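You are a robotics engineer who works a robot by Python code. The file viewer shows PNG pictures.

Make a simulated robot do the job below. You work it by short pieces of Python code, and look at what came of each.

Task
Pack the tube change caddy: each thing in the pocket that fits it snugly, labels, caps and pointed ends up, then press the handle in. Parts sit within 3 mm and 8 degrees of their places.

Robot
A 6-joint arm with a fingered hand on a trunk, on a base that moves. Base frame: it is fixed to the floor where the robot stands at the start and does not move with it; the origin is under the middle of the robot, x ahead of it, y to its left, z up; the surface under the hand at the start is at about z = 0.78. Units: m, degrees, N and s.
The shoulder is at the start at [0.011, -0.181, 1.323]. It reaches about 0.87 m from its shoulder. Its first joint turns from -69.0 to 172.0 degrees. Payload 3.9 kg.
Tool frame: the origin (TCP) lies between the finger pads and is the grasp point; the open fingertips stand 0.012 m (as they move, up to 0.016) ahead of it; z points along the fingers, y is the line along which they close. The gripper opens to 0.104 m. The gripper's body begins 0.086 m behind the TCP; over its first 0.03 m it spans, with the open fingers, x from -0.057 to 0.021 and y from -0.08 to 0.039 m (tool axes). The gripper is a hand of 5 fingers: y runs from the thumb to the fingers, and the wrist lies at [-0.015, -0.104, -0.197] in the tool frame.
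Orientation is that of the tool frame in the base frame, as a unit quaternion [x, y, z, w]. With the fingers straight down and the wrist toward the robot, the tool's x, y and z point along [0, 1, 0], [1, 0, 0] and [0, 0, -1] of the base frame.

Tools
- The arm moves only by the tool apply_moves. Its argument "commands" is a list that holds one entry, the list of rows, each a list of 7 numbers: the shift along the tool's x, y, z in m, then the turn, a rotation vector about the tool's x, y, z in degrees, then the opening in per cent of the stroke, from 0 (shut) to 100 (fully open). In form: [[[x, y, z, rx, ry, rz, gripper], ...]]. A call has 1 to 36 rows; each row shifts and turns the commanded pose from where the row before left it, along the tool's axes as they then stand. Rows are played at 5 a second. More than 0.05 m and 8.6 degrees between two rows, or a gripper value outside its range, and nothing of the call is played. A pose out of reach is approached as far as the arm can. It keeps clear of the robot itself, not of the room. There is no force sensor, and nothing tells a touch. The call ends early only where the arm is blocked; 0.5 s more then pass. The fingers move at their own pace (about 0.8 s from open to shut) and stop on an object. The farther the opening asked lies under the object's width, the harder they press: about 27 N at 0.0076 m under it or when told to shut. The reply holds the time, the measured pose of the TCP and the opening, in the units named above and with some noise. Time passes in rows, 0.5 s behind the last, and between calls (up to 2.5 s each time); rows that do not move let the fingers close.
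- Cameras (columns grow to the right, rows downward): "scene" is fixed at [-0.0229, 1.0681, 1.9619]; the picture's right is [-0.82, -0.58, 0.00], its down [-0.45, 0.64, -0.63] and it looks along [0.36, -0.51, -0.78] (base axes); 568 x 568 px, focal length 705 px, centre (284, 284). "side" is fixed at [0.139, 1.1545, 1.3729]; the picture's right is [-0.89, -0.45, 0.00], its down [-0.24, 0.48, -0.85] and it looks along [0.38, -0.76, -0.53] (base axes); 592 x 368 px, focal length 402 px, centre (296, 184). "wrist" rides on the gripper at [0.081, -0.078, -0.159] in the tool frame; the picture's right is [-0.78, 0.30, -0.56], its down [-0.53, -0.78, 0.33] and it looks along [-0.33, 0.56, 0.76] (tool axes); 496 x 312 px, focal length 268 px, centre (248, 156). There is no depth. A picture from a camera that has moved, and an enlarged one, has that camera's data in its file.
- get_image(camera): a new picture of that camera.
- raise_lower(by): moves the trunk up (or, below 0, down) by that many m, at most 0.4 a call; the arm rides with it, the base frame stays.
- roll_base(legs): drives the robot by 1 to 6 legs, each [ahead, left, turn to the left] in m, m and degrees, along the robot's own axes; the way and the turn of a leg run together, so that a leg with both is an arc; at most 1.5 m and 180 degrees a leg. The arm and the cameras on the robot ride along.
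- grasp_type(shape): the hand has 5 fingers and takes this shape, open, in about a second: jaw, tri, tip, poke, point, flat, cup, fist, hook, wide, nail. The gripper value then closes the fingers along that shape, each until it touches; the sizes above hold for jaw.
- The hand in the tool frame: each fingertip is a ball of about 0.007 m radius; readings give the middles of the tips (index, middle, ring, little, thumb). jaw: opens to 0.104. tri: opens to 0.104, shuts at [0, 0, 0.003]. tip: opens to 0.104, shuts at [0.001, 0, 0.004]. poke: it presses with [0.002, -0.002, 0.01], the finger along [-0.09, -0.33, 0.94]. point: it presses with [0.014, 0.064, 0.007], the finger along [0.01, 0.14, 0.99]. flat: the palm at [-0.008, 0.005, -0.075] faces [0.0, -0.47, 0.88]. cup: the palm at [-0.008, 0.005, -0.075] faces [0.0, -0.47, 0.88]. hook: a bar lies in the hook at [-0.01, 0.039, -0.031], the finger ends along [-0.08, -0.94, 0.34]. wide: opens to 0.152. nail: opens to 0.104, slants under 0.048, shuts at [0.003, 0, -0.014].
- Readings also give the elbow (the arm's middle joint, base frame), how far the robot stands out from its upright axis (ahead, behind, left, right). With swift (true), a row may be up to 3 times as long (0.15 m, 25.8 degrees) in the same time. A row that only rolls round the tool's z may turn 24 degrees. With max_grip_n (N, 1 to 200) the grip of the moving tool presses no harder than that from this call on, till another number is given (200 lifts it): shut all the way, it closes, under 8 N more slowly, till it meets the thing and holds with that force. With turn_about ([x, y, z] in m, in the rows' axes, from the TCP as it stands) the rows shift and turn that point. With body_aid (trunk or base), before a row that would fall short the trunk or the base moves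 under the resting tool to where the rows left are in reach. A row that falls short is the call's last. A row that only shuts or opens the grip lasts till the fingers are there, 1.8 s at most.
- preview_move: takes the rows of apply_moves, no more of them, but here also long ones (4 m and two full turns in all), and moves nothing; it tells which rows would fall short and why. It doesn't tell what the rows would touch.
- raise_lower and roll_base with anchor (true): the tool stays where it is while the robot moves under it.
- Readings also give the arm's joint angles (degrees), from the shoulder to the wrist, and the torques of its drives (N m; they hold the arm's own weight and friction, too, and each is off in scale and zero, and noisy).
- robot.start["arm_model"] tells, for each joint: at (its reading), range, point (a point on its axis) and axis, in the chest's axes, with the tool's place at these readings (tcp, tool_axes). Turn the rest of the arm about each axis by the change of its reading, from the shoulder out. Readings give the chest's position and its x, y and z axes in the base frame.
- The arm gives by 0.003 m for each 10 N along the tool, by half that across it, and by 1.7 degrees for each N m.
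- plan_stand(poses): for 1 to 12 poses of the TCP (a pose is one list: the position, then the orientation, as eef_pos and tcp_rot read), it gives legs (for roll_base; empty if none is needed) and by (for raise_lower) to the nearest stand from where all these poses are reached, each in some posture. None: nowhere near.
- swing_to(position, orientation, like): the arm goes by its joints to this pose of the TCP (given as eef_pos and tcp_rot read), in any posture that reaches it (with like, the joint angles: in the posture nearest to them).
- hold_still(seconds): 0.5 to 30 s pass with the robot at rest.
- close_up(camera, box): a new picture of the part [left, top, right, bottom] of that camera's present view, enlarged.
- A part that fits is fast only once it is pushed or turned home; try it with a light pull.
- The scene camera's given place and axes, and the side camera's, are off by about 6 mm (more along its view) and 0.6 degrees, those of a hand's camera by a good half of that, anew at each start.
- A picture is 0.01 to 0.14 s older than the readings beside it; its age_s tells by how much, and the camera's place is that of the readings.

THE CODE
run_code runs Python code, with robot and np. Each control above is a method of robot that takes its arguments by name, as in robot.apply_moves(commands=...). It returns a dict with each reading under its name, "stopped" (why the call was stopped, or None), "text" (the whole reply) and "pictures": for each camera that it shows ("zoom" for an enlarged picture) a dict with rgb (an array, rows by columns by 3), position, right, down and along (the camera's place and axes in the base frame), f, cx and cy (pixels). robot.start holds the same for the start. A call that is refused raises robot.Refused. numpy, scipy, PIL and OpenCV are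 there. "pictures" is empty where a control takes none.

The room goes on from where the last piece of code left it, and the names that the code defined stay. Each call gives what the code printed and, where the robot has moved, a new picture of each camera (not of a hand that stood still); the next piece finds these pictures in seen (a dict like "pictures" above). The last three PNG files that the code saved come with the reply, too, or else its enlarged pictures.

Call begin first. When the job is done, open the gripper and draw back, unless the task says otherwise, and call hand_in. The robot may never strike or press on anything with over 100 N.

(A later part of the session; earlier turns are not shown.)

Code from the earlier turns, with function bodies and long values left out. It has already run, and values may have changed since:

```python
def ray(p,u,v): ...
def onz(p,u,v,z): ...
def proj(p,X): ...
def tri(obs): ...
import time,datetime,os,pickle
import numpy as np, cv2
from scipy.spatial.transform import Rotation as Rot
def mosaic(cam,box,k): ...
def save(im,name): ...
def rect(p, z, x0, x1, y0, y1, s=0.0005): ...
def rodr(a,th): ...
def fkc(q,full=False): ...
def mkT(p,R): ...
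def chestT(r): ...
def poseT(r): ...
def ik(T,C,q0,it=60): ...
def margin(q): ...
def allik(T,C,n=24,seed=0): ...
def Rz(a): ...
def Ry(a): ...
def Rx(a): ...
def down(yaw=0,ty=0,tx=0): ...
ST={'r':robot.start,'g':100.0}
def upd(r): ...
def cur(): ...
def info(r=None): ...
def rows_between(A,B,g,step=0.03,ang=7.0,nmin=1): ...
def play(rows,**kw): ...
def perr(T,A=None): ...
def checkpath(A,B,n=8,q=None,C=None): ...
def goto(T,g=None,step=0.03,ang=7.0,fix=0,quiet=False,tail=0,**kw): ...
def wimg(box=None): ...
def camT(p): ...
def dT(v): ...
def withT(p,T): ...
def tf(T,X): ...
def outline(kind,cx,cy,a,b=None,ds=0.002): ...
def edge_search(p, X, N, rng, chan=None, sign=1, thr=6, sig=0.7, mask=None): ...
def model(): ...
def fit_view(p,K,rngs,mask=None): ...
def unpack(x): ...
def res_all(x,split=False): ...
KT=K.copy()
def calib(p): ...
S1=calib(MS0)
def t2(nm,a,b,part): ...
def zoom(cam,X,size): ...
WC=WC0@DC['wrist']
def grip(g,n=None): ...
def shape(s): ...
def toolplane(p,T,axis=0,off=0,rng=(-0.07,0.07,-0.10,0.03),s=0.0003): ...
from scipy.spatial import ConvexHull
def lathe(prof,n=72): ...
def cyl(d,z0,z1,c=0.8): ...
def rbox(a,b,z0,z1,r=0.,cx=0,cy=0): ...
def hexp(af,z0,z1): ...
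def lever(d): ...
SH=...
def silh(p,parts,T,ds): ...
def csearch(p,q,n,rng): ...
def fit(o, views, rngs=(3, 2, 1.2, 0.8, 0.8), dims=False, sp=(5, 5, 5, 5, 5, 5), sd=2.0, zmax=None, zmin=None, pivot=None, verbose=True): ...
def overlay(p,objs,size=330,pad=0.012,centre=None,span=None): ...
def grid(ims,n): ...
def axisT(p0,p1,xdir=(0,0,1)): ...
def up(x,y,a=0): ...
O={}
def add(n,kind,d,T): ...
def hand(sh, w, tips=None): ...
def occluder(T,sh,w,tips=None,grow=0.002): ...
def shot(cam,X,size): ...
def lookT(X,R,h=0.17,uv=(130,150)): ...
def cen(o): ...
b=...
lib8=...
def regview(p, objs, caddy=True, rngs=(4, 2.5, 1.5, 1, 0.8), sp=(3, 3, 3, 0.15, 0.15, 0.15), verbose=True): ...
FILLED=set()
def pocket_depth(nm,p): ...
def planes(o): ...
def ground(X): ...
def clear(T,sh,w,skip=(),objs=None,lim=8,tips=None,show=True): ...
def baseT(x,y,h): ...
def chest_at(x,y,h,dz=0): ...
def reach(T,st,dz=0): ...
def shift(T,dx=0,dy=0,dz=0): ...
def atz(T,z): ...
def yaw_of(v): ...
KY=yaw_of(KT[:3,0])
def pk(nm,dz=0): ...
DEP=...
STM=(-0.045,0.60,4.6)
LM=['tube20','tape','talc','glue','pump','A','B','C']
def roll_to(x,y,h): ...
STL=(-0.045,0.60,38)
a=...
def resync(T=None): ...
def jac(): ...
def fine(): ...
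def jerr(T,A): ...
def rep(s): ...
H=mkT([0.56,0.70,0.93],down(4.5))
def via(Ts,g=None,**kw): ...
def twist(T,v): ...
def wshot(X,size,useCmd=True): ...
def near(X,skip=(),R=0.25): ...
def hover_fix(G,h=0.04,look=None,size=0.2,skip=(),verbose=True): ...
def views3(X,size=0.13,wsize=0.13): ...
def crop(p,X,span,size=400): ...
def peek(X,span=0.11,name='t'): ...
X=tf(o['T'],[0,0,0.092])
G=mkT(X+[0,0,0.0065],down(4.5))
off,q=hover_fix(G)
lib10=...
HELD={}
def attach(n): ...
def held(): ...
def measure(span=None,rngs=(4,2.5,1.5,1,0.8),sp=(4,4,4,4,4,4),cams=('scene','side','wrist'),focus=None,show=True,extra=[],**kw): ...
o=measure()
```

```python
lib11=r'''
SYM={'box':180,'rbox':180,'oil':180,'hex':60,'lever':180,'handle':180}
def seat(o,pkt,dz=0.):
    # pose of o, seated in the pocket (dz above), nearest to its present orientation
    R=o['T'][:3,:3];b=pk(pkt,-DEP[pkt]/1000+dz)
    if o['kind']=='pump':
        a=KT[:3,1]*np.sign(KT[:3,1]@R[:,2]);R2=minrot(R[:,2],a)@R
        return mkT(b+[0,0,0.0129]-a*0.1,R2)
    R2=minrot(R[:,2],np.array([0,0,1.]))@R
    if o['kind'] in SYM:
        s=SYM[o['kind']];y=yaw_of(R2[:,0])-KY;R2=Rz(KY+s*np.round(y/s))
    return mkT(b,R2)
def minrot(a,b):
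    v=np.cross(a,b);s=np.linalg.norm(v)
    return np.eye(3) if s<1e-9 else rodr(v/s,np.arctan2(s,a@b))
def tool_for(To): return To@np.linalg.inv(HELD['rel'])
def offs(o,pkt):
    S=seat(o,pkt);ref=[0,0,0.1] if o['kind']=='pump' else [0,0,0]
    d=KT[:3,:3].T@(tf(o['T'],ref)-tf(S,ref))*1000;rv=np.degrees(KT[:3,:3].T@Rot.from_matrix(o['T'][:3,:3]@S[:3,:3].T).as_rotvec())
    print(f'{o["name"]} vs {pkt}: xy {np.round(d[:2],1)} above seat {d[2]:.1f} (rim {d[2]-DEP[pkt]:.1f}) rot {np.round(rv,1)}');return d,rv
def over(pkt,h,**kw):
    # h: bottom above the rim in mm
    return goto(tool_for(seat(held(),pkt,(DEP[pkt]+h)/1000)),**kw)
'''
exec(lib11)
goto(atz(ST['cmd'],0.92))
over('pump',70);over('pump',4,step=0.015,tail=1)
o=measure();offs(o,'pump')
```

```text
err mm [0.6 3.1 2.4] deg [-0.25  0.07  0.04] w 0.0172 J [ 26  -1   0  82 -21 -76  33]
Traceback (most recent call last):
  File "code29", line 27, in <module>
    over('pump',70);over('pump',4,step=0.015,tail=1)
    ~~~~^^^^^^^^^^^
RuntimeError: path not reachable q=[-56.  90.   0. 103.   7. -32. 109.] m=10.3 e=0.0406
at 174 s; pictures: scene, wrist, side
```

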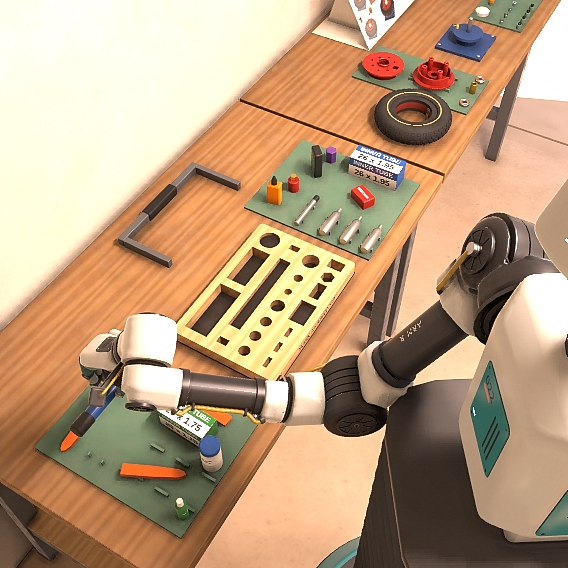

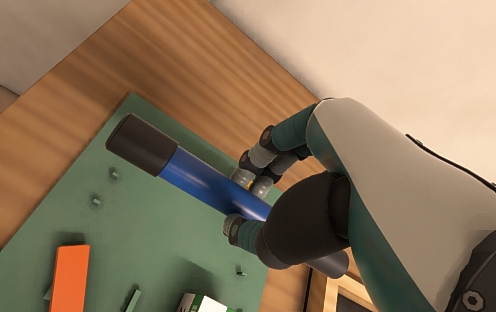

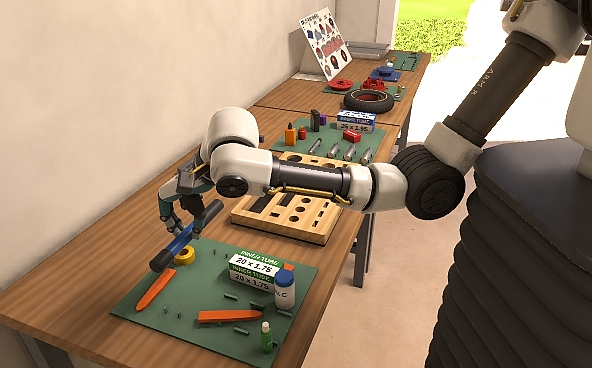

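```python
roll_to(*STM)
over('pump',70);over('pump',4,step=0.015,tail=1)
o=measure();offs(o,'pump')
```

```text
base [-0.0459, 0.5997, 3.6] err [2.1 1.4 1.2]
err mm [1.  1.4 2. ] deg [ 0.25 -0.03 -0.27] w 0.0172 J [ 23   7   0  86   7 -72  -2]
err mm [0.3 1.9 1.5] deg [ 0.09 -0.03  0.05] w 0.0171 J [ 22   6   0  76   7 -60  -3]
view offset [-0.4 -2.6 -2.2] [ 0.14 -0.09  0.11] n 402 res 0.05
pump dx [-2.3 -1.7 -2.2  0.1  1.5  0.2] p [531.1 451.  830.6]  res [(220, 0.1), (196, 0.06), (217, 0.28)]
pump vs pump: xy [-2.4 -1.6] above seat 14.4 (rim 1.8) rot [0.2 0.  0.2]
at 179 s; pictures: scene, wrist, side, t.png
```

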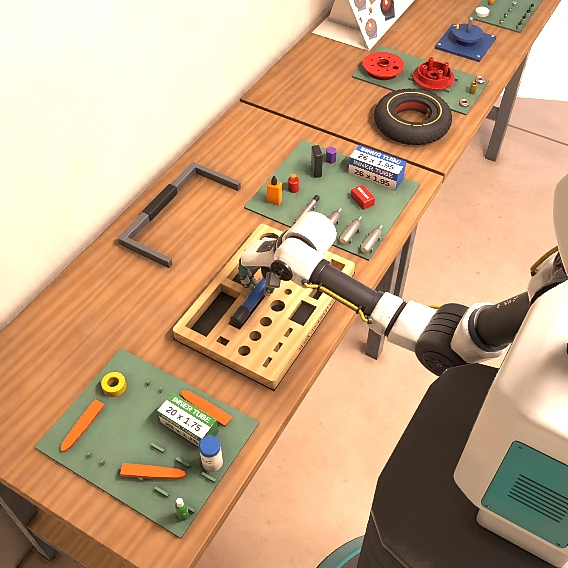

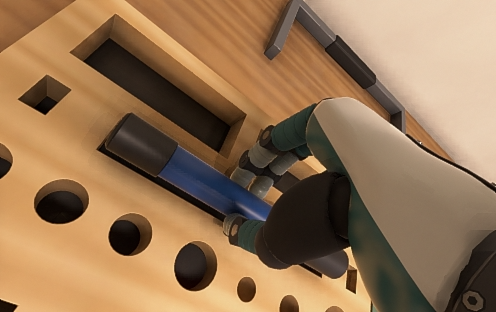

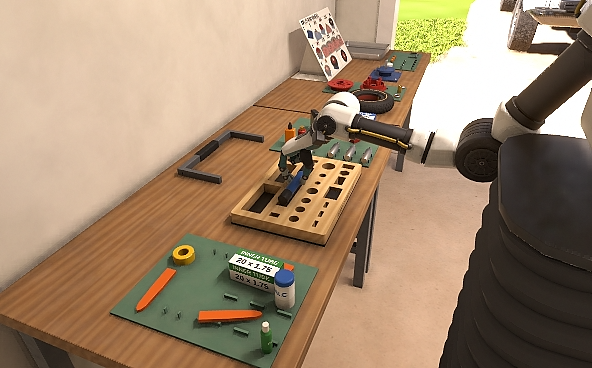

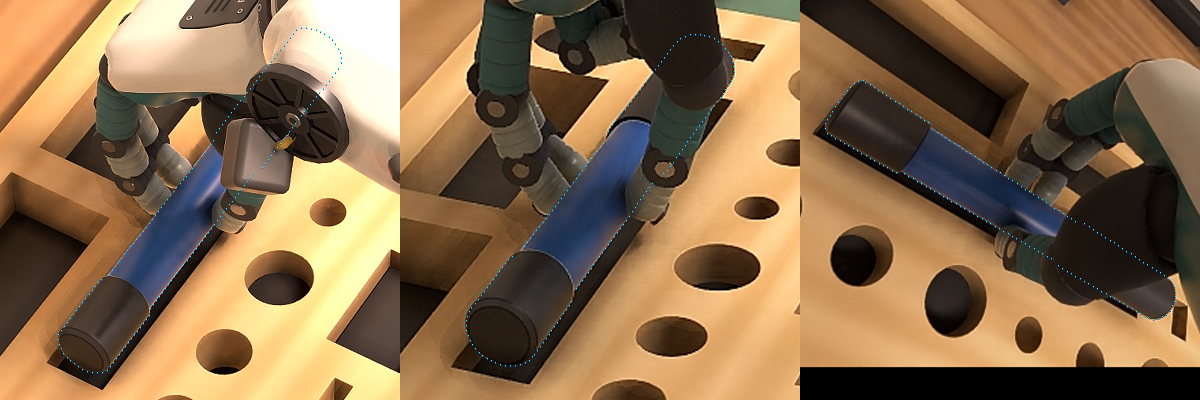

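```python
lib12=r'''
ST.setdefault('E',np.zeros(6))
def true(T=None):
    T=ST['cmd'] if T is None else T;x=ST['E'];return twist(T,np.r_[x[:3]/1000,np.radians(x[3:])])
def untrue(T): x=ST['E'];return twist(T,-np.r_[x[:3]/1000,np.radians(x[3:])])
def attach(n): HELD.clear();HELD.update(n=n,rel=np.linalg.inv(true())@O[n]['T'])
def held(): return dict(O[HELD['n']],T=true()@HELD['rel'])
def tool_for(To): return untrue(To@np.linalg.inv(HELD['rel']))
def handocc(grow=0.002):
    r=ST['r'];return occluder(true(),r['shape'],r['gripper_width']*1000,r['fingertips'],grow)
def locate(X,span=0.16,skip=(),verbose=True,rngs=(4,2.5,1.5,1,0.8)):
    # wrist picture, registered against the known world; updates the offset between command and truth
    p=zoom('wrist',X,span);p=withT(p,true()@WC);p['T']=true();hocc=handocc();skip=list(skip);hull=[]
    if HELD:
        o=held();skip.append(HELD['n']);hull=[ConvexHull(proj(p,tf(o['T'],v))).equations for v in SH[o['kind']](o['d'])]
    obs=near(np.array(X),skip,0.3)
    def occ2(pp,q,Z):
        m=hocc(pp,q,Z)
        for e in hull: m=m|((q@e[:,:2].T+e[:,2]).max(1)<10)
        for ob in obs:
            for e in planes(ob):
                a=(e[:,:3]@pp['position']+e[:,3]+0.0008)[None];b=(Z@e[:,:3].T+e[:,3]+0.0008)-a
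                with np.errstate(divide='ignore',invalid='ignore'): t=-a/b
                t0=np.where(b<0,t,0).max(1);t1=np.where(b>0,t,1).min(1);m=m|((t0<t1)&(t0<0.985))
        return m
    p['occ']=occ2;q=regview(p,obs,caddy=np.linalg.norm(np.array(X)[:2]-KT[:2,3])<0.36,sp=(2,2,2,.2,.2,.2),verbose=False,rngs=rngs)
    ST['E']=ST['E']+q['x'];q['occ']=handocc();q['T']=true()
    if verbose: print('E',np.round(ST['E'],2),'step',np.round(q['x'][:3],1),'read-cmd',np.round(perr(cur(),ST['cmd'])[0],1),q.get('stat'))
    return q
def measure(span=None,rngs=(3,2,1.3,1,0.8),sp=(3,3,3,3,3,3),cams=('scene','side'),focus=None,show=True,wspan=None,**kw):
    o=held();X=cen(o) if focus is None else focus;V=tf(o['T'],np.vstack(SH[o['kind']](o['d'])))
    span=span or max(0.09,np.linalg.norm(V.max(0)-V.min(0))*0.85+0.02)
    w=locate(X,wspan or max(span,0.13));vs=[]
    for c in cams:
        p=zoom(c,X,span);p['occ']=armocc();vs.append(p)
    vs.append(w);o=held()
    o2=fit(o,vs,rngs=rngs,sp=sp,**kw);HELD['rel']=np.linalg.inv(true())@o2['T'];HELD['vs']=vs;O[HELD['n']]['T']=o2['T']
    if show: save(np.hstack([overlay(p,o2,400) for p in vs]),'t')
    return o2
def armocc():
    r=ST['r'];h=handocc();S=hand(r['shape'],20);S=S[S[:,4]>=7];Cn=tf(true(),S[:,:3]);rr=S[:,3]
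    wr=tf(true(),[-0.015,-0.104,-0.197]);el=np.array(r['elbow']);t=np.linspace(0,1,14)[:,None];Cn=np.vstack([Cn,wr+(el-wr)*t]);rr=np.r_[rr,np.full(14,0.048)]
    def occ(p,q,Z):
        o=p['position'];d=Z-o;d=d/np.linalg.norm(d,axis=1)[:,None];c=Cn-o;s=d@c.T
        return h(p,q,Z)|(((c**2).sum(1)[None]-s**2)<rr[None]**2).any(1)
    return occ
def hover_fix(G,h=0.04,look=None,size=0.2):
    goto(untrue(shift(G,dz=h)),tail=1,quiet=True,step=0.02)
    return locate(G[:3,3]+G[:3,0]*0.04 if look is None else look,size)
def handclear(T=None,w=None,**kw):
    r=ST['r'];return clear(true() if T is None else T,r['shape'],r['gripper_width']*1000 if w is None else w,skip=[HELD.get('n')],**kw)
'''
Tobj=O['pump']['T'].copy();E0=HELD['vs'][2]['x'].copy()
exec(lib12)
lib8=lib8.replace("q['x']=x;return q","q['x']=x;q['stat']=(len(r),round(float(np.median(np.abs(r))),2) if len(r) else None);return q");exec(lib8)
ST['E']=E0;attach('pump')
over('pump',0,step=0.005);o=measure();offs(o,'pump');handclear(lim=15)
```

```text
err mm [1.  1.8 1.6] deg [-0.12 -0.05 -0.18] w 0.0171 J [ 22   6   0  75   7 -60  -3]
E [-0.88 -3.12 -1.48  0.3  -0.14  0.32] step [-0.5 -0.6  0.7] read-cmd [-1.  -1.8 -1.6] (365, 0.05)
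pump dx [ 0.  -0.2 -0.1 -0.  -0.3 -0.1] p [533.1 452.  829.3]  res [(213, 0.07), (205, 0.06), (218, 0.22)]
pump vs pump: xy [-0.5 -0.7] above seat 13.2 (rim 0.6) rot [ 0.1 -0.   0.2]
clear [(7.5, 'caddy', 'index')]
at 179 s; pictures: scene, wrist, side, t.png
```

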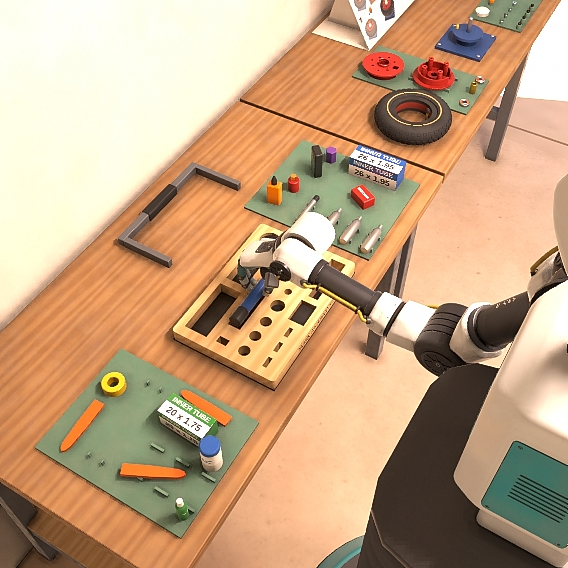

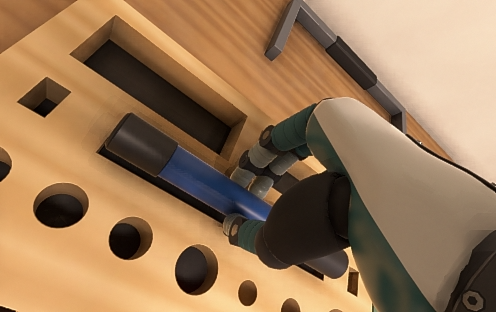

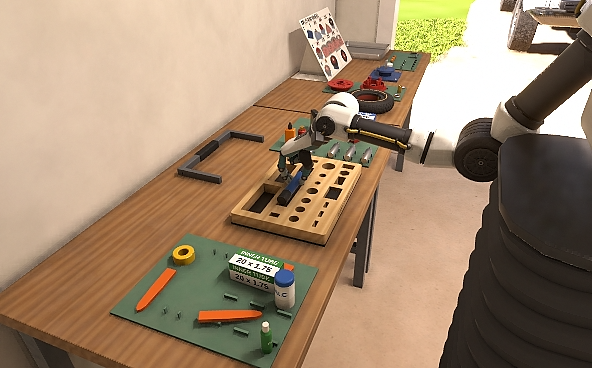

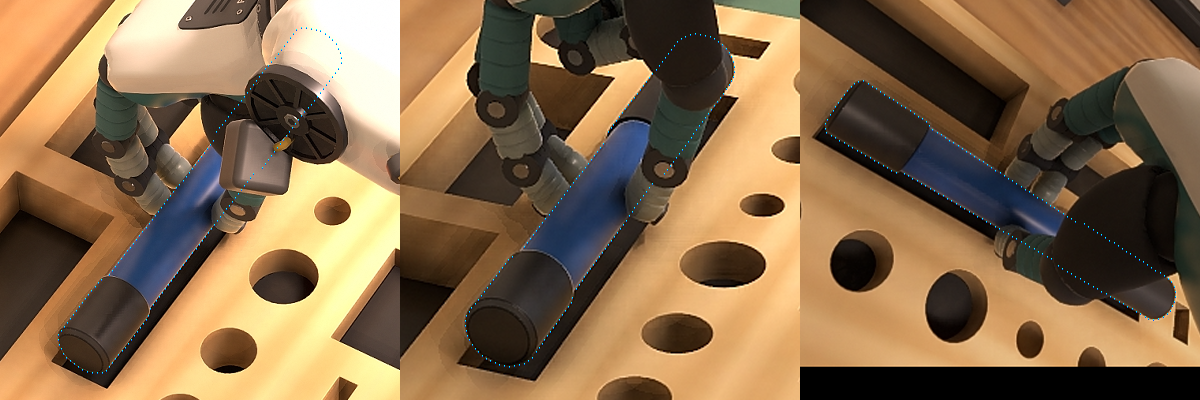

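```python
over('pump',-6.5,step=0.002);o=measure();offs(o,'pump');handclear(lim=15)
```

```text
err mm [1.  1.8 1.1] deg [-0.2  -0.06 -0.33] w 0.0171 J [ 22   6   0  73   6 -58  -3]
E [-1.12 -2.41 -1.14  0.36 -0.18  0.47] step [-0.2  0.7  0.3] read-cmd [-1.  -1.8 -1.1] (318, 0.05)
pump dx [-0.2 -0.1  0.4 -0.3  0.5 -0.2] p [533.3 453.4 822.5]  res [(204, 0.12), (203, 0.07), (217, 0.19)]
pump vs pump: xy [-0.4  0.6] above seat 6.8 (rim -5.8) rot [-0.2  0.  -0. ]
clear [(0.7, 'caddy', 'index')]
at 180 s; pictures: scene, wrist, side, t.png
```

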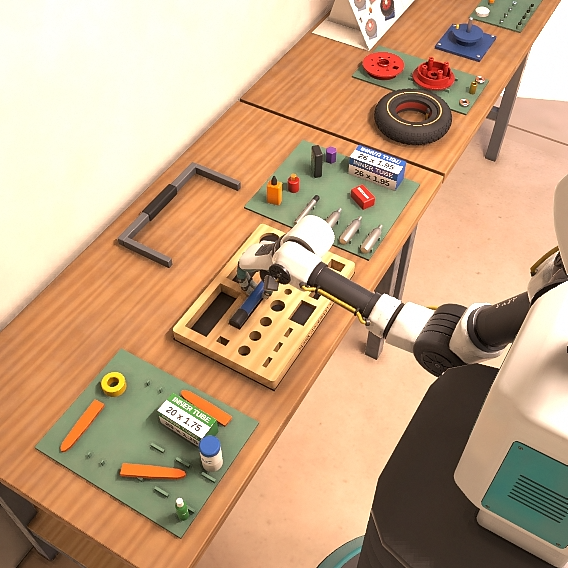

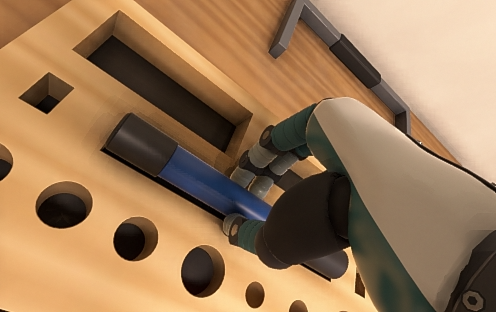

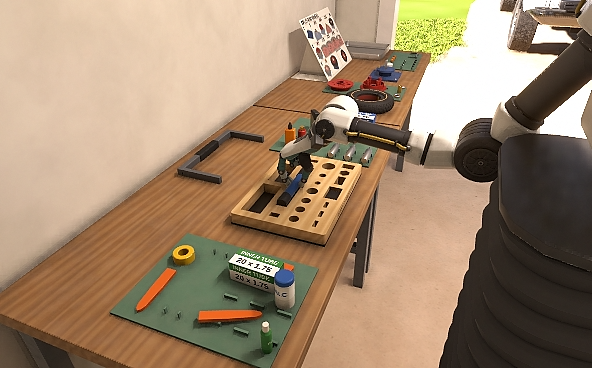

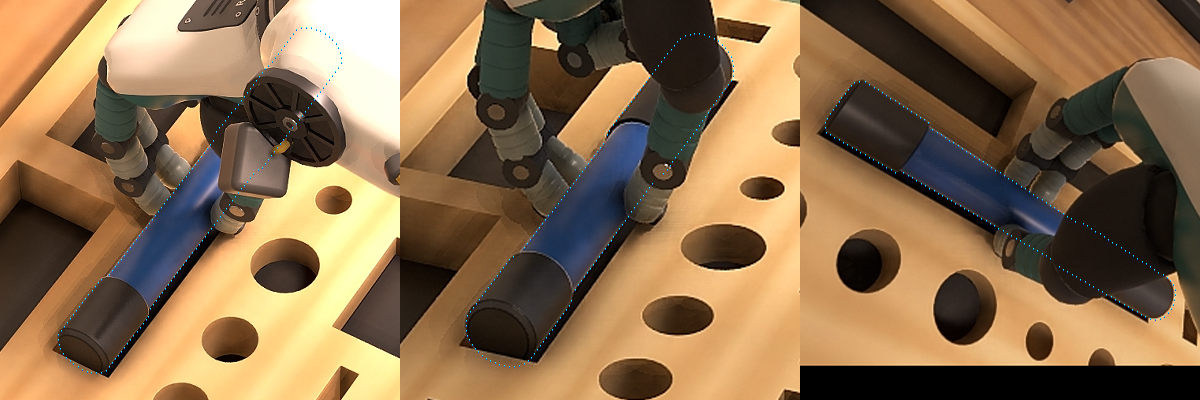

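```python
lib12=lib12.replace("        m=hocc(pp,q,Z)\n","        m=hocc(pp,q,Z);L=tf(np.linalg.inv(KT),Z);m=m|((np.abs(L[:,0])<0.118)&(np.abs(L[:,1])<0.17)&(L[:,2]<-0.0005))\n");exec(lib12)
lib13=r'''
WHERE={}
def release(pkt,w,up=0.05,step=0.006):
    n=HELD['n'];o=held();grip(w/1.04);HELD.clear();O[n]['T']=seat(o,pkt);WHERE[n]=pkt;FILLED.add(pkt)
    goto(shift(ST['cmd'],dz=min(up,0.018)),step=step,quiet=True)
    if up>0.018: goto(shift(ST['cmd'],dz=up-0.018),step=0.015,quiet=True)
def verify(n,cams=('scene','side'),wrist=True,name='t',rngs=(4,2.5,1.5,1,0.8),show=True):
    o=O[n];X=cen(o);V=tf(o['T'],np.vstack(SH[o['kind']](o['d'])));span=max(0.09,np.linalg.norm(V.max(0)-V.min(0))*0.85+0.02);vs=[]
    for c in cams:
        p=zoom(c,X,span);p['occ']=armocc();vs.append(p)
    if wrist: vs.append(locate(X,max(span,0.13),skip=[n]))
    o2=fit(o,vs,rngs=rngs,sp=(2,2,4,2,2,3),zmin=KT[2,3]+0.001 if n in WHERE else None)
    if n in WHERE: offs(o2,WHERE[n])
    if show: save(np.hstack([overlay(p,o2,400) for p in vs]),name)
    return o2
'''
exec(lib13)
release('pump',31,up=0.08);goto(shift(ST['cmd'],dx=-0.03,dy=-0.09),quiet=True);verify('pump');
```

```text
w 0.0336 [[8.0, 23.2, 3.8], [-8.0, 23.2, 4.2], [-26.0, -6.8, -57.4], [-36.8, -8.2, -62.8], [0.6, -26.0, 3.2]]
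E [-2.24 -2.96 -3.06  0.54 -0.22  0.07] step [-1.1 -0.5 -1.9] read-cmd [-1.3 -2.1 -0.6] (447, 0.05)
pump dx [-1.   0.9  0.8  0.  -0.1 -0.2] p [533.  453.7 816.7]  res [(247, 0.16), (187, 0.17), (283, 0.2)]
pump vs pump: xy [-1.  1.] above seat 0.8 (rim -11.8) rot [-0.   0.  -0.2]
at 186 s; pictures: scene, wrist, side, t.png
```

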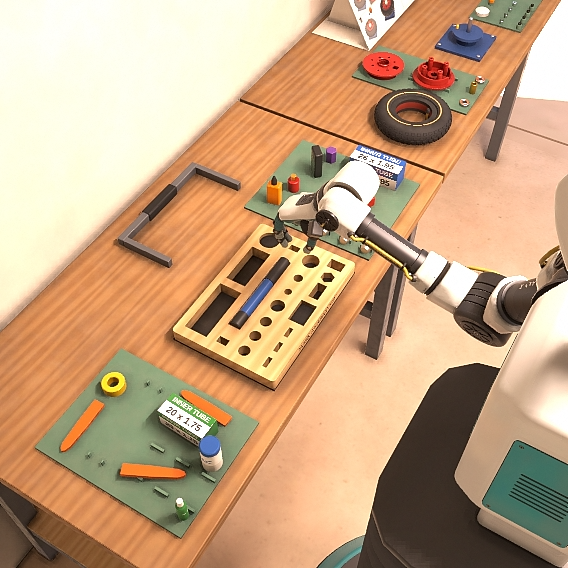

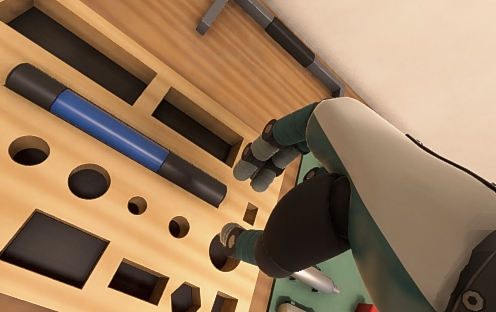

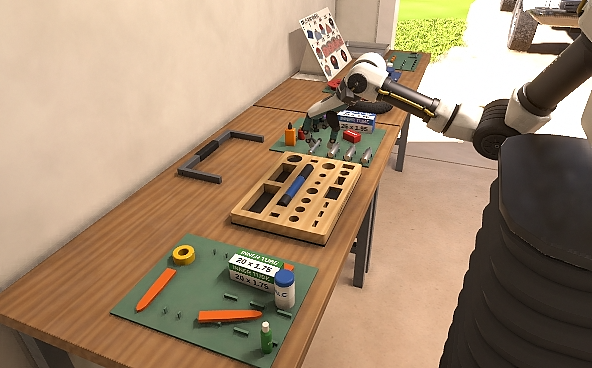

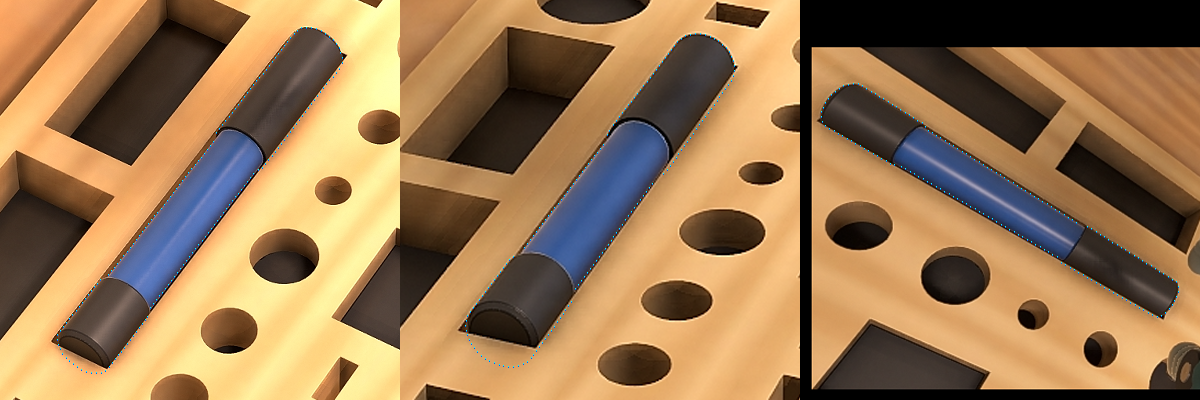

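```python
lib14=r'''
def travel(st=None,z=0.95):
    if true()[2,3]<z-0.002: goto(atz(ST['cmd'],z),quiet=True)
    if st is not None: roll_to(*st)
def topgrasp(n,yaw,z,xy=None,tx=-0.0005):
    c=cen(O[n]) if xy is None else xy;R=down(yaw);return mkT(np.array([c[0],c[1],z+0.0038])-R[:,0]*tx,R)
def approach(G,sh,w,h=0.04,zs=0.93,look=None,size=0.2):
    if ST['r']['shape']!=sh: shape(sh)
    goto(untrue(atz(G,max(zs,G[2,3]+h))),g=w/1.04,quiet=True)
    hover_fix(G,h,look,size)
    goto(untrue(G),step=0.008);
def grab(n,force,lift=0.03):
    grip(0,force);attach(n);goto(shift(ST['cmd'],dz=lift),step=0.006,quiet=True);print('w',ST['r']['gripper_width'])
'''
exec(lib14)
G=topgrasp('tube20',yaw_of(O['tube20']['T'][:3,0]),0.8235);print(G[:3,3]);clear(G,'tri',60,skip=['tube20']);print(reach(G,STL),reach(G,(-0.045,0.6,25)))
travel();goto(mkT([0.50,0.42,0.95],down(40)),quiet=True);roll_to(*STL)
approach(G,'tri',60);peek(G[:3,3],0.14);
```

```text
[0.4914 0.6893 0.8273]
clear [(23.0, 'C', 'thumb')]
([14, 18, 87, 47, -79, -54], 36) ([27, 2, 73, 35, -83, -65], 25)
base [-0.0483, 0.5991, 36.7] err [-0.9  5.7  2.3]
E [ 1.88 -4.39 -2.35  0.43  0.16 -0.29] step [ 4.1 -1.4  0.7] read-cmd [ 1.  -4.8 -0.6] (516, 0.12)
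err mm [-2.6  7.8 -8.6] deg [1.51 0.55 0.45] w 0.0662 J [ 17  15   0  86  43 -82 -54]
at 195 s; pictures: scene, wrist, side, t.png
```

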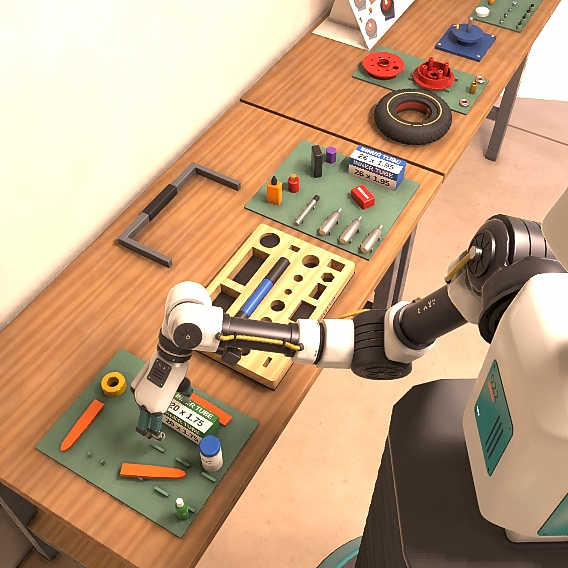

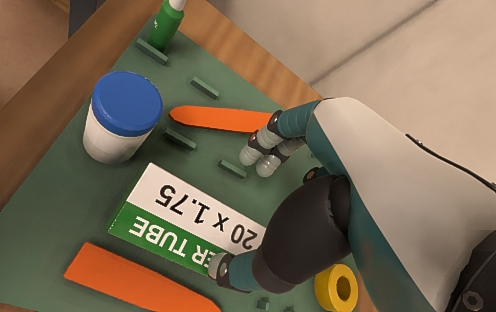

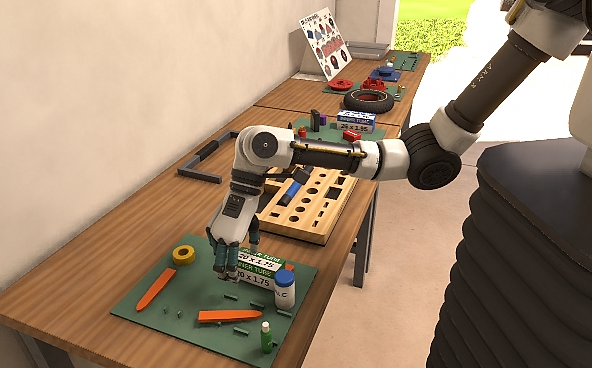

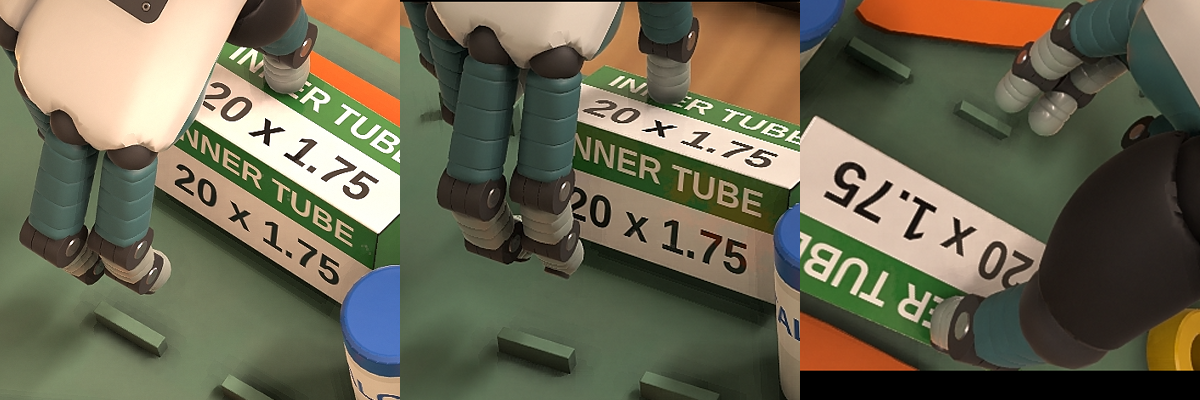

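```python
goto(shift(ST['cmd'],dz=0.03),step=0.01);goto(mkT([0.47,0.52,0.97],down(60)))
MS1=mosaic('scene',[35,345,265,545],3);MD1=mosaic('side',[110,230,322,368],3)
a=rect(S1,0.786,0.35,0.72,0.56,0.87,0.0006);b=rect(calib(MS1),0.786,0.35,0.72,0.56,0.87,0.0006)
save(np.hstack([a,b]),'t');print(sorted(os.listdir('pics'))[-6:])
```

```text
err mm [-0.2  5.7  1.2] deg [ 0.14 -0.04  0.23] w 0.0575 J [ 16  16   0  91  45 -84 -51]
Traceback (most recent call last):
  File "code35", line 1, in <module>
    goto(shift(ST['cmd'],dz=0.03),step=0.01);goto(mkT([0.47,0.52,0.97],down(60)))
                                             ~~~~^^^^^^^^^^^^^^^^^^^^^^^^^^^^^^^^
RuntimeError: path not reachable q=[-24.  75.   0. 126.  66. -42.   6.] m=17.9 e=0.0595
at 196 s; pictures: scene, wrist, side
```

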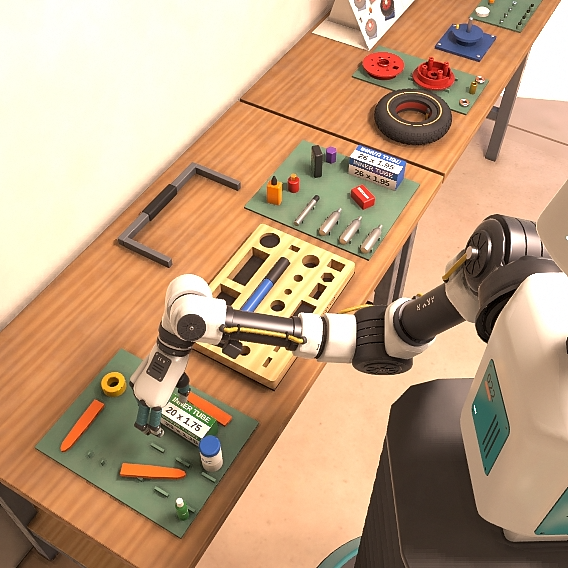

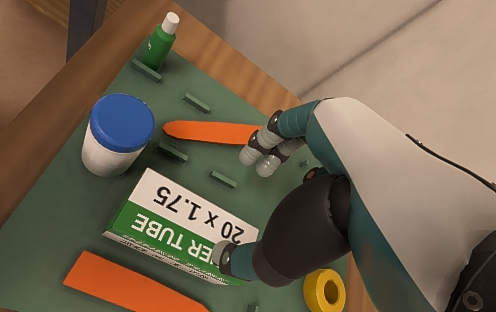

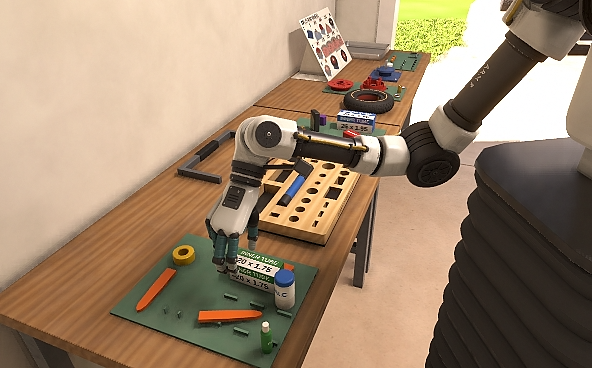

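```python
goto(mkT([0.50,0.66,0.96],down(75)));goto(mkT([0.53,0.60,1.02],down(45)))
MS1=calib(mosaic('scene',[35,345,265,545],3));MD1=calib(mosaic('side',[110,230,322,368],3))
a=rect(S1,0.786,0.35,0.72,0.56,0.87,0.0006);b=rect(MS1,0.786,0.35,0.72,0.56,0.87,0.0006)
save(np.hstack([a,b]),'t')
```

```text
err mm [-1.8  7.   1.6] deg [-0.08  0.24  0.29] w 0.0594 J [ 13  27   0 110  47 -87 -24]
err mm [-0.2  5.2  2.7] deg [-0.17  0.19  0.54] w 0.0594 J [  8  40   0 120  39 -84  12]
at 199 s; pictures: scene, wrist, side, t.png
```

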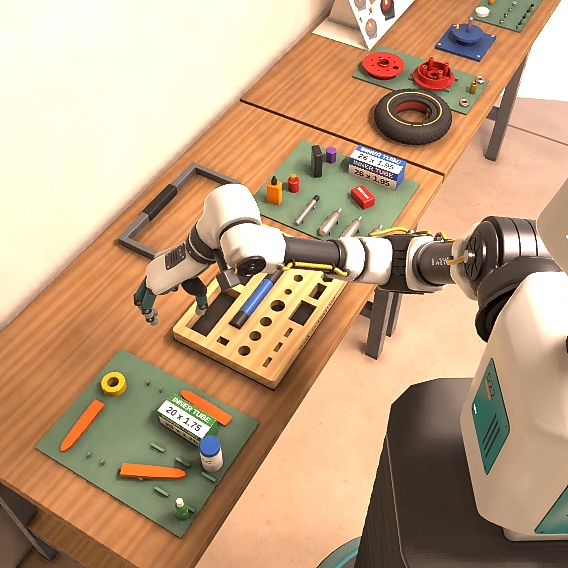

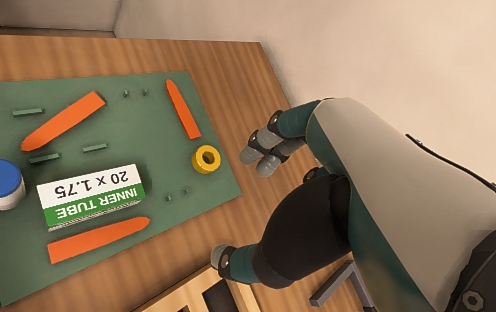

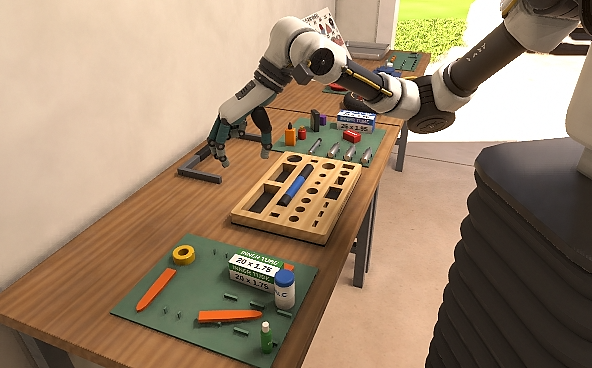

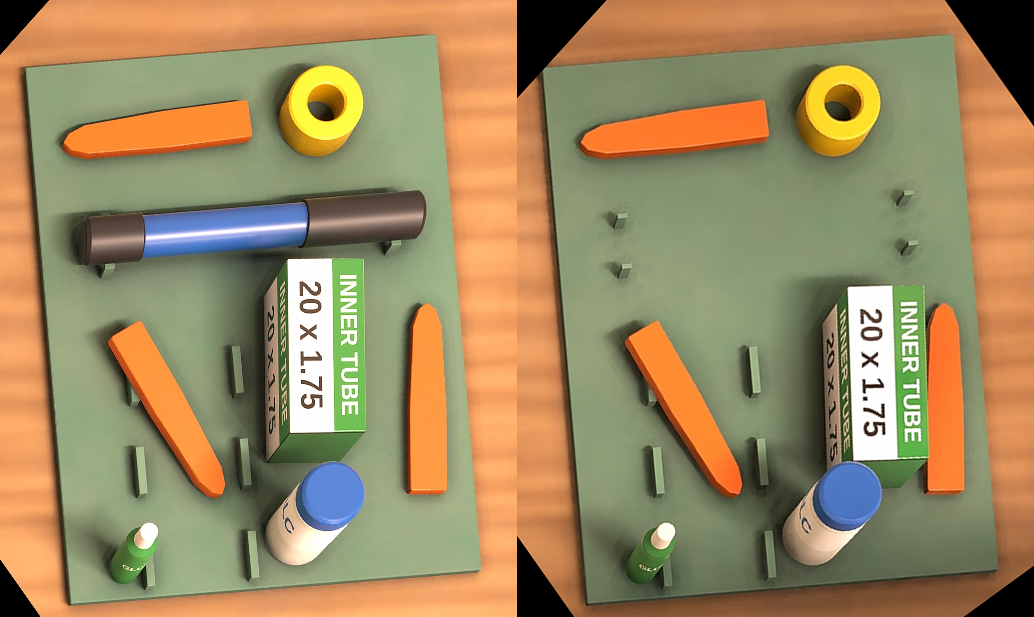

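```python
lib15=r'''
def roll_to(x,y,h):
    b=ST['r']['robot x, y, heading'];B0=baseT(*b);d=np.linalg.inv(B0)@np.array([x,y,0,1]);legs=[]
    if np.hypot(d[0],d[1])>0.008: legs.append([float(d[0]),float(d[1]),0])
    if abs(h-b[2])>1.5: legs.append([0,0,float(h-b[2])])
    if not legs: return
    r=upd(robot.roll_base(legs=legs));ST['cmd']=cur();ST['E']=np.zeros(6);print('base',r['robot x, y, heading'])
    if r.get('stopped'): raise RuntimeError('base stopped')
    return r
def guarded(T,step=0.005,lim=2.8,rows=1):
    # straight move in short calls; stops when the reading lags behind the command
    A=ST['cmd'].copy();n=max(1,int(np.ceil(np.linalg.norm(T[:3,3]-A[:3,3])/step)));rv=Rot.from_matrix(A[:3,:3].T@T[:3,:3]).as_rotvec();e0=perr(A)[0];log=[]
    for i in range(1,n+1):
        goto(mkT(A[:3,3]+(T[:3,3]-A[:3,3])*i/n,A[:3,:3]@Rot.from_rotvec(rv*i/n).as_matrix()),quiet=True,step=step/rows+1e-6)
        e=perr(ST['cmd'])[0]-e0;log.append(round(float(e[2]),1))
        if e[2]<-lim: print('lag',log);raise RuntimeError('contact? lag %s'%np.round(e,1))
    print('lag z',log)
def support(o,p):
    parts=SH[o['kind']](o['d']);m=1000*((cen(o)-p['position'])@p['along'])/p['f'];i,j,t,q,n=silh(p,parts,o['T'],max(1.5,0.8/m));e,ok=csearch(p,q,n,max(2,1.5/m))
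    V=tf(o['T'],np.vstack(parts));H,W=p['rgb'].shape[:2];vis=(q[:,0]>3)&(q[:,0]<W-3)&(q[:,1]>3)&(q[:,1]<H-3)
    if 'occ' in p: vis&=~p['occ'](p,q,V[i]*(1-t[:,None])+V[j]*t[:,None])
    return int(vis.sum()),round(float(np.mean((ok&(np.linalg.norm(e-q,axis=1)*m<0.9))[vis])),2) if vis.any() else 0
def refit(n,w=None,cams=('scene','side'),sp=(3,3,.3,.05,.05,3),rngs=(3,2,1.2,0.8),show=True):
    o=O[n];X=cen(o);V=tf(o['T'],np.vstack(SH[o['kind']](o['d'])));span=max(0.09,np.linalg.norm(V.max(0)-V.min(0))*0.85+0.03);vs=[]
    for c in cams:
        p=zoom(c,X,span);p['occ']=armocc();vs.append(p)
    if w is not None: vs.append(w)
    o2=fit(o,vs,rngs=rngs,sp=sp);s=[support(o2,p) for p in vs];print('support',s)
    if show: save(np.hstack([overlay(p,o2,330) for p in vs]),'pre')
    good=sum(a*b for a,b in s)/max(1,sum(a for a,b in s))
    if good<0.55 or np.linalg.norm(cen(o2)-X)>0.004: raise RuntimeError('part not where expected')
    O[n]=o2;return o2
def approach(n,Gf,sh,w,h=0.04,zs=0.93,look=None,size=0.2,sp=(3,3,.3,.05,.05,3)):
    if ST['r']['shape']!=sh: shape(sh)
    G=Gf();goto(untrue(atz(G,max(zs,G[2,3]+h))),g=w/1.04,quiet=True)
    q=hover_fix(G,h,look,size);refit(n,q,sp=sp);G=Gf();clear(G,sh,w,skip=[n])
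    goto(untrue(shift(G,dz=min(h,0.025))),quiet=True,step=0.01);guarded(untrue(G),0.007);return G
'''
exec(lib15)
ST['cmd']=cur();ST['E']=np.zeros(6)
O['tube20']['T']=shift(O['tube20']['T'],-0.016,-0.025);O['tube20']=fit(O['tube20'],[MS1,MD1],rngs=(5,3,2,1.2,0.8),sp=(5,5,.3,.02,.02,5))
Gf=lambda:topgrasp('tube20',yaw_of(O['tube20']['T'][:3,0]),0.8235)
G=approach('tube20',Gf,'tri',60);peek(G[:3,3],0.14);
```

```text
tube20 dx [ 0.4 -1.  -0.3  0.   0.   0.9] p [476.4 663.3 786.5]  res [(312, 0.14), (283, 0.19)]
E [-0.87 -1.64 -0.61  0.28  0.32  0.15] step [-0.9 -1.6 -0.6] read-cmd [ 0.6 -2.1 -0.3] (566, 0.11)
tube20 dx [-0.1  0.   0.   0.   0.   0. ] p [476.3 663.3 786.5]  res [(212, 0.08), (276, 0.11), (193, 0.07)]
support [(257, 0.82), (334, 0.82), (203, 0.9)]
clear [(23.4, 'C', 'thumb')]
lag z [-1.2, -2.1, 0.3, -1.5]
at 205 s; pictures: scene, wrist, side, pre.png, t.png
```

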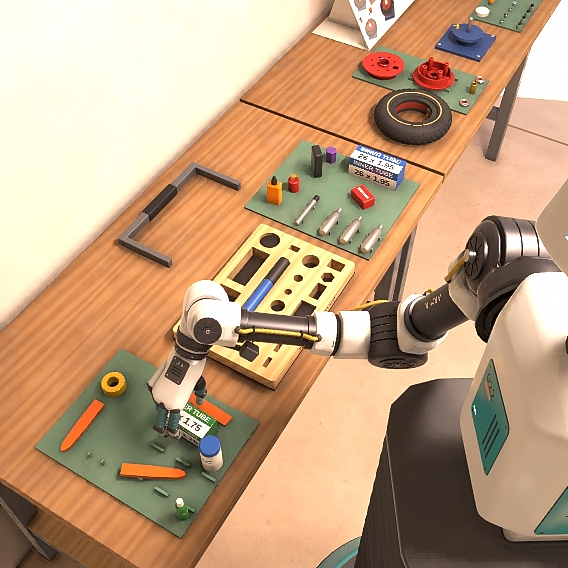

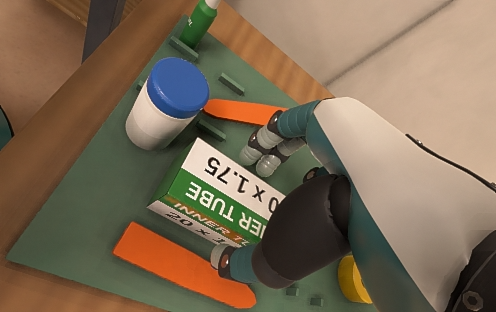

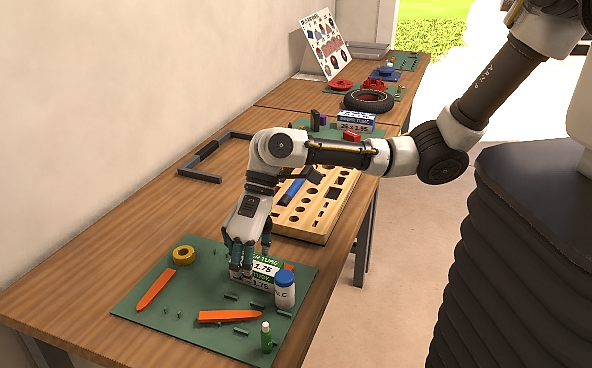

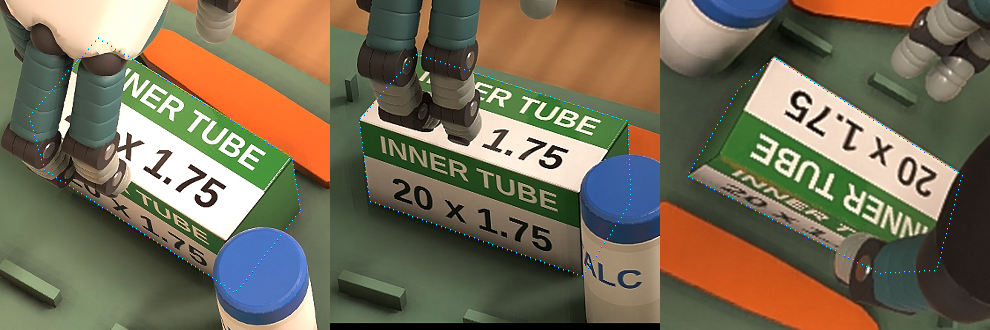

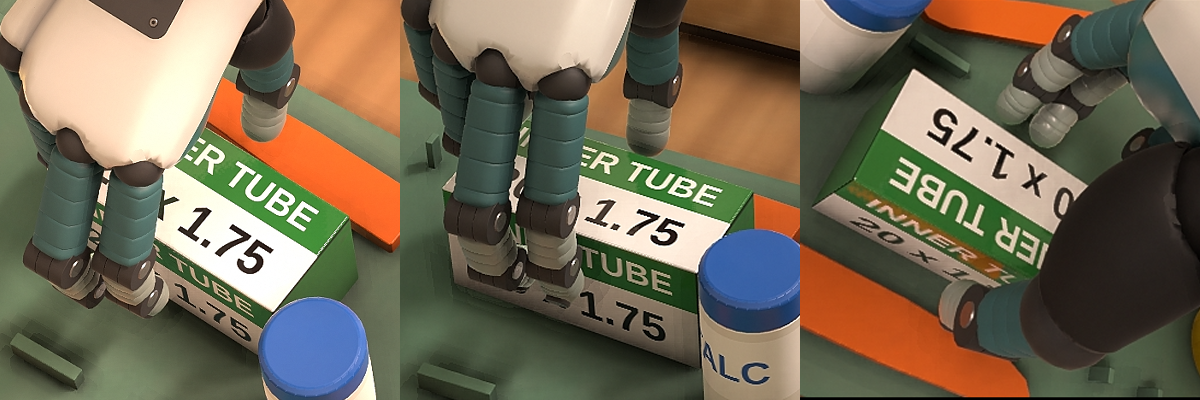

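```python
def tipsview(X=None,span=0.12,cams=('scene','side','wrist'),name='t'):
    X=true()[:3,3] if X is None else X;ims=[];tp=tf(true(),ST['r']['fingertips'])
    for c in cams:
        p=zoom(c,X,span)
        if c=='wrist': p=withT(p,true()@WC)
        im=crop(p,X,span);k=p['f']/((X-p['position'])@p['along']);s=400/(span*k)
        for t in tp[[0,1,4]]:
            u=(proj(p,t)-proj(p,X))*s+200;cv2.circle(im,(int(u[0]*16),int(u[1]*16)),int(16*0.007*p['f']/((t-p['position'])@p['along'])*s),(0,255,255),1,cv2.LINE_AA,4)
        ims.append(im)
    save(np.hstack(ims),name)
print(true(),ST['r']['fingertips'],ST['r']['eef_pos']);tipsview()
```

```text
[[-0.9996 -0.028  -0.      0.4758]
 [-0.028   0.9996 -0.      0.6633]
 [-0.      0.     -1.      0.8273]
 [ 0.      0.      0.      1.    ]] [[0.0087, 0.0364, 0.004], [-0.0092, 0.0365, 0.0044], [-0.0259, -0.0073, -0.0553], [-0.0361, -0.008, -0.0623], [-0.0008, -0.0385, 0.0029]] [0.4776, 0.6641, 0.8296]
at 205 s; pictures: t.png
```

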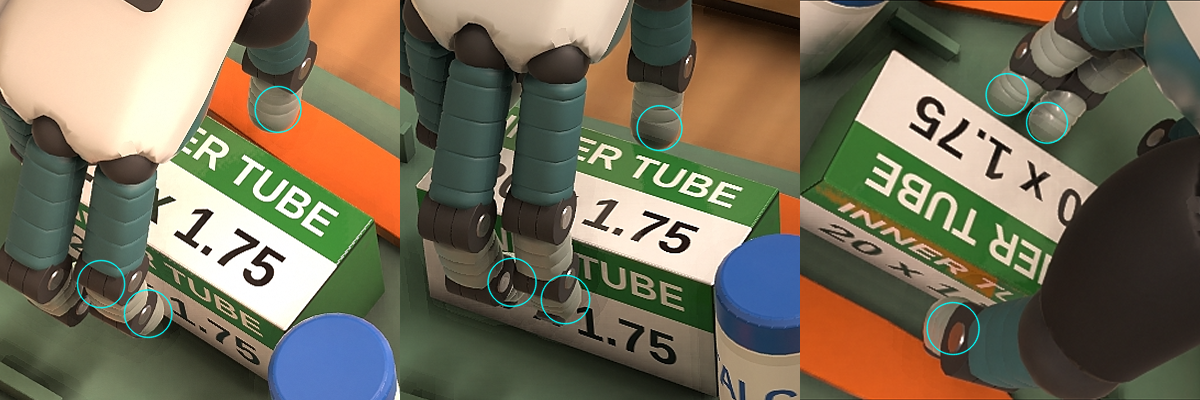

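```python
grab('tube20',15,0.04);o=measure(show=False)
goto(atz(ST['cmd'],0.94),quiet=True);goto(mkT([0.53,0.66,0.94],down(45)),quiet=True);roll_to(*STM)
HELD['rel0']=HELD['rel'].copy()
T=mkT(pk('tube20')+[0,0,0.12],down(KY));goto(T,quiet=True)
over('tube20',25,quiet=True);locate(cen(held()));over('tube20',4,step=0.008,tail=1);o=measure();offs(o,'tube20');handclear();
```

```text
w 0.0397 [[8.1, 25.1, 4.5], [-7.5, 26.2, 4.3], [-25.4, -7.1, -57.2], [-35.9, -8.1, -64.2], [0.6, -27.3, 3.0]]
w 0.0384
E [-0.41 -1.86  0.69  0.05  0.3   0.39] step [ 0.5 -0.2  1.3] read-cmd [ 0.2 -2.2  0.4] (399, 0.15)
tube20 dx [-0.1 -1.3 -1.2 -0.1 -0.5 -0. ] p [476.9 661.6 826.6]  res [(188, 0.08), (290, 0.06), (188, 0.05)]
base [-0.0454, 0.6, 4.2]
E [ 1.16 -0.28 -4.94 -0.01 -0.19 -0.13] step [ 1.2 -0.3 -4.9] read-cmd [-0.3  0.7 -0.7] (333, 0.24)
err mm [ 0.2 -0.3  0.9] deg [0.06 0.31 0.23] w 0.0379 J [ 36  12   0  58  15 -57  -8]
E [ 1.46 -0.25 -4.52 -0.04 -0.19  0.12] step [0.3 0.  0.4] read-cmd [-0.2  0.3 -0.9] (81, 0.18)
tube20 dx [-1.9  0.4  3.6  0.3 -0.4 -0.4] p [603.3 310.7 823.6]  res [(274, 0.04), (293, 0.05), (213, 0.38)]
tube20 vs tube20: xy [-1.4  0.6] above seat 36.3 (rim 8.0) rot [ 0.2 -0.5 -0.1]
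clear [(34.2, 'pump', 'thumb')]
at 217 s; pictures: scene, wrist, side, t.png
```

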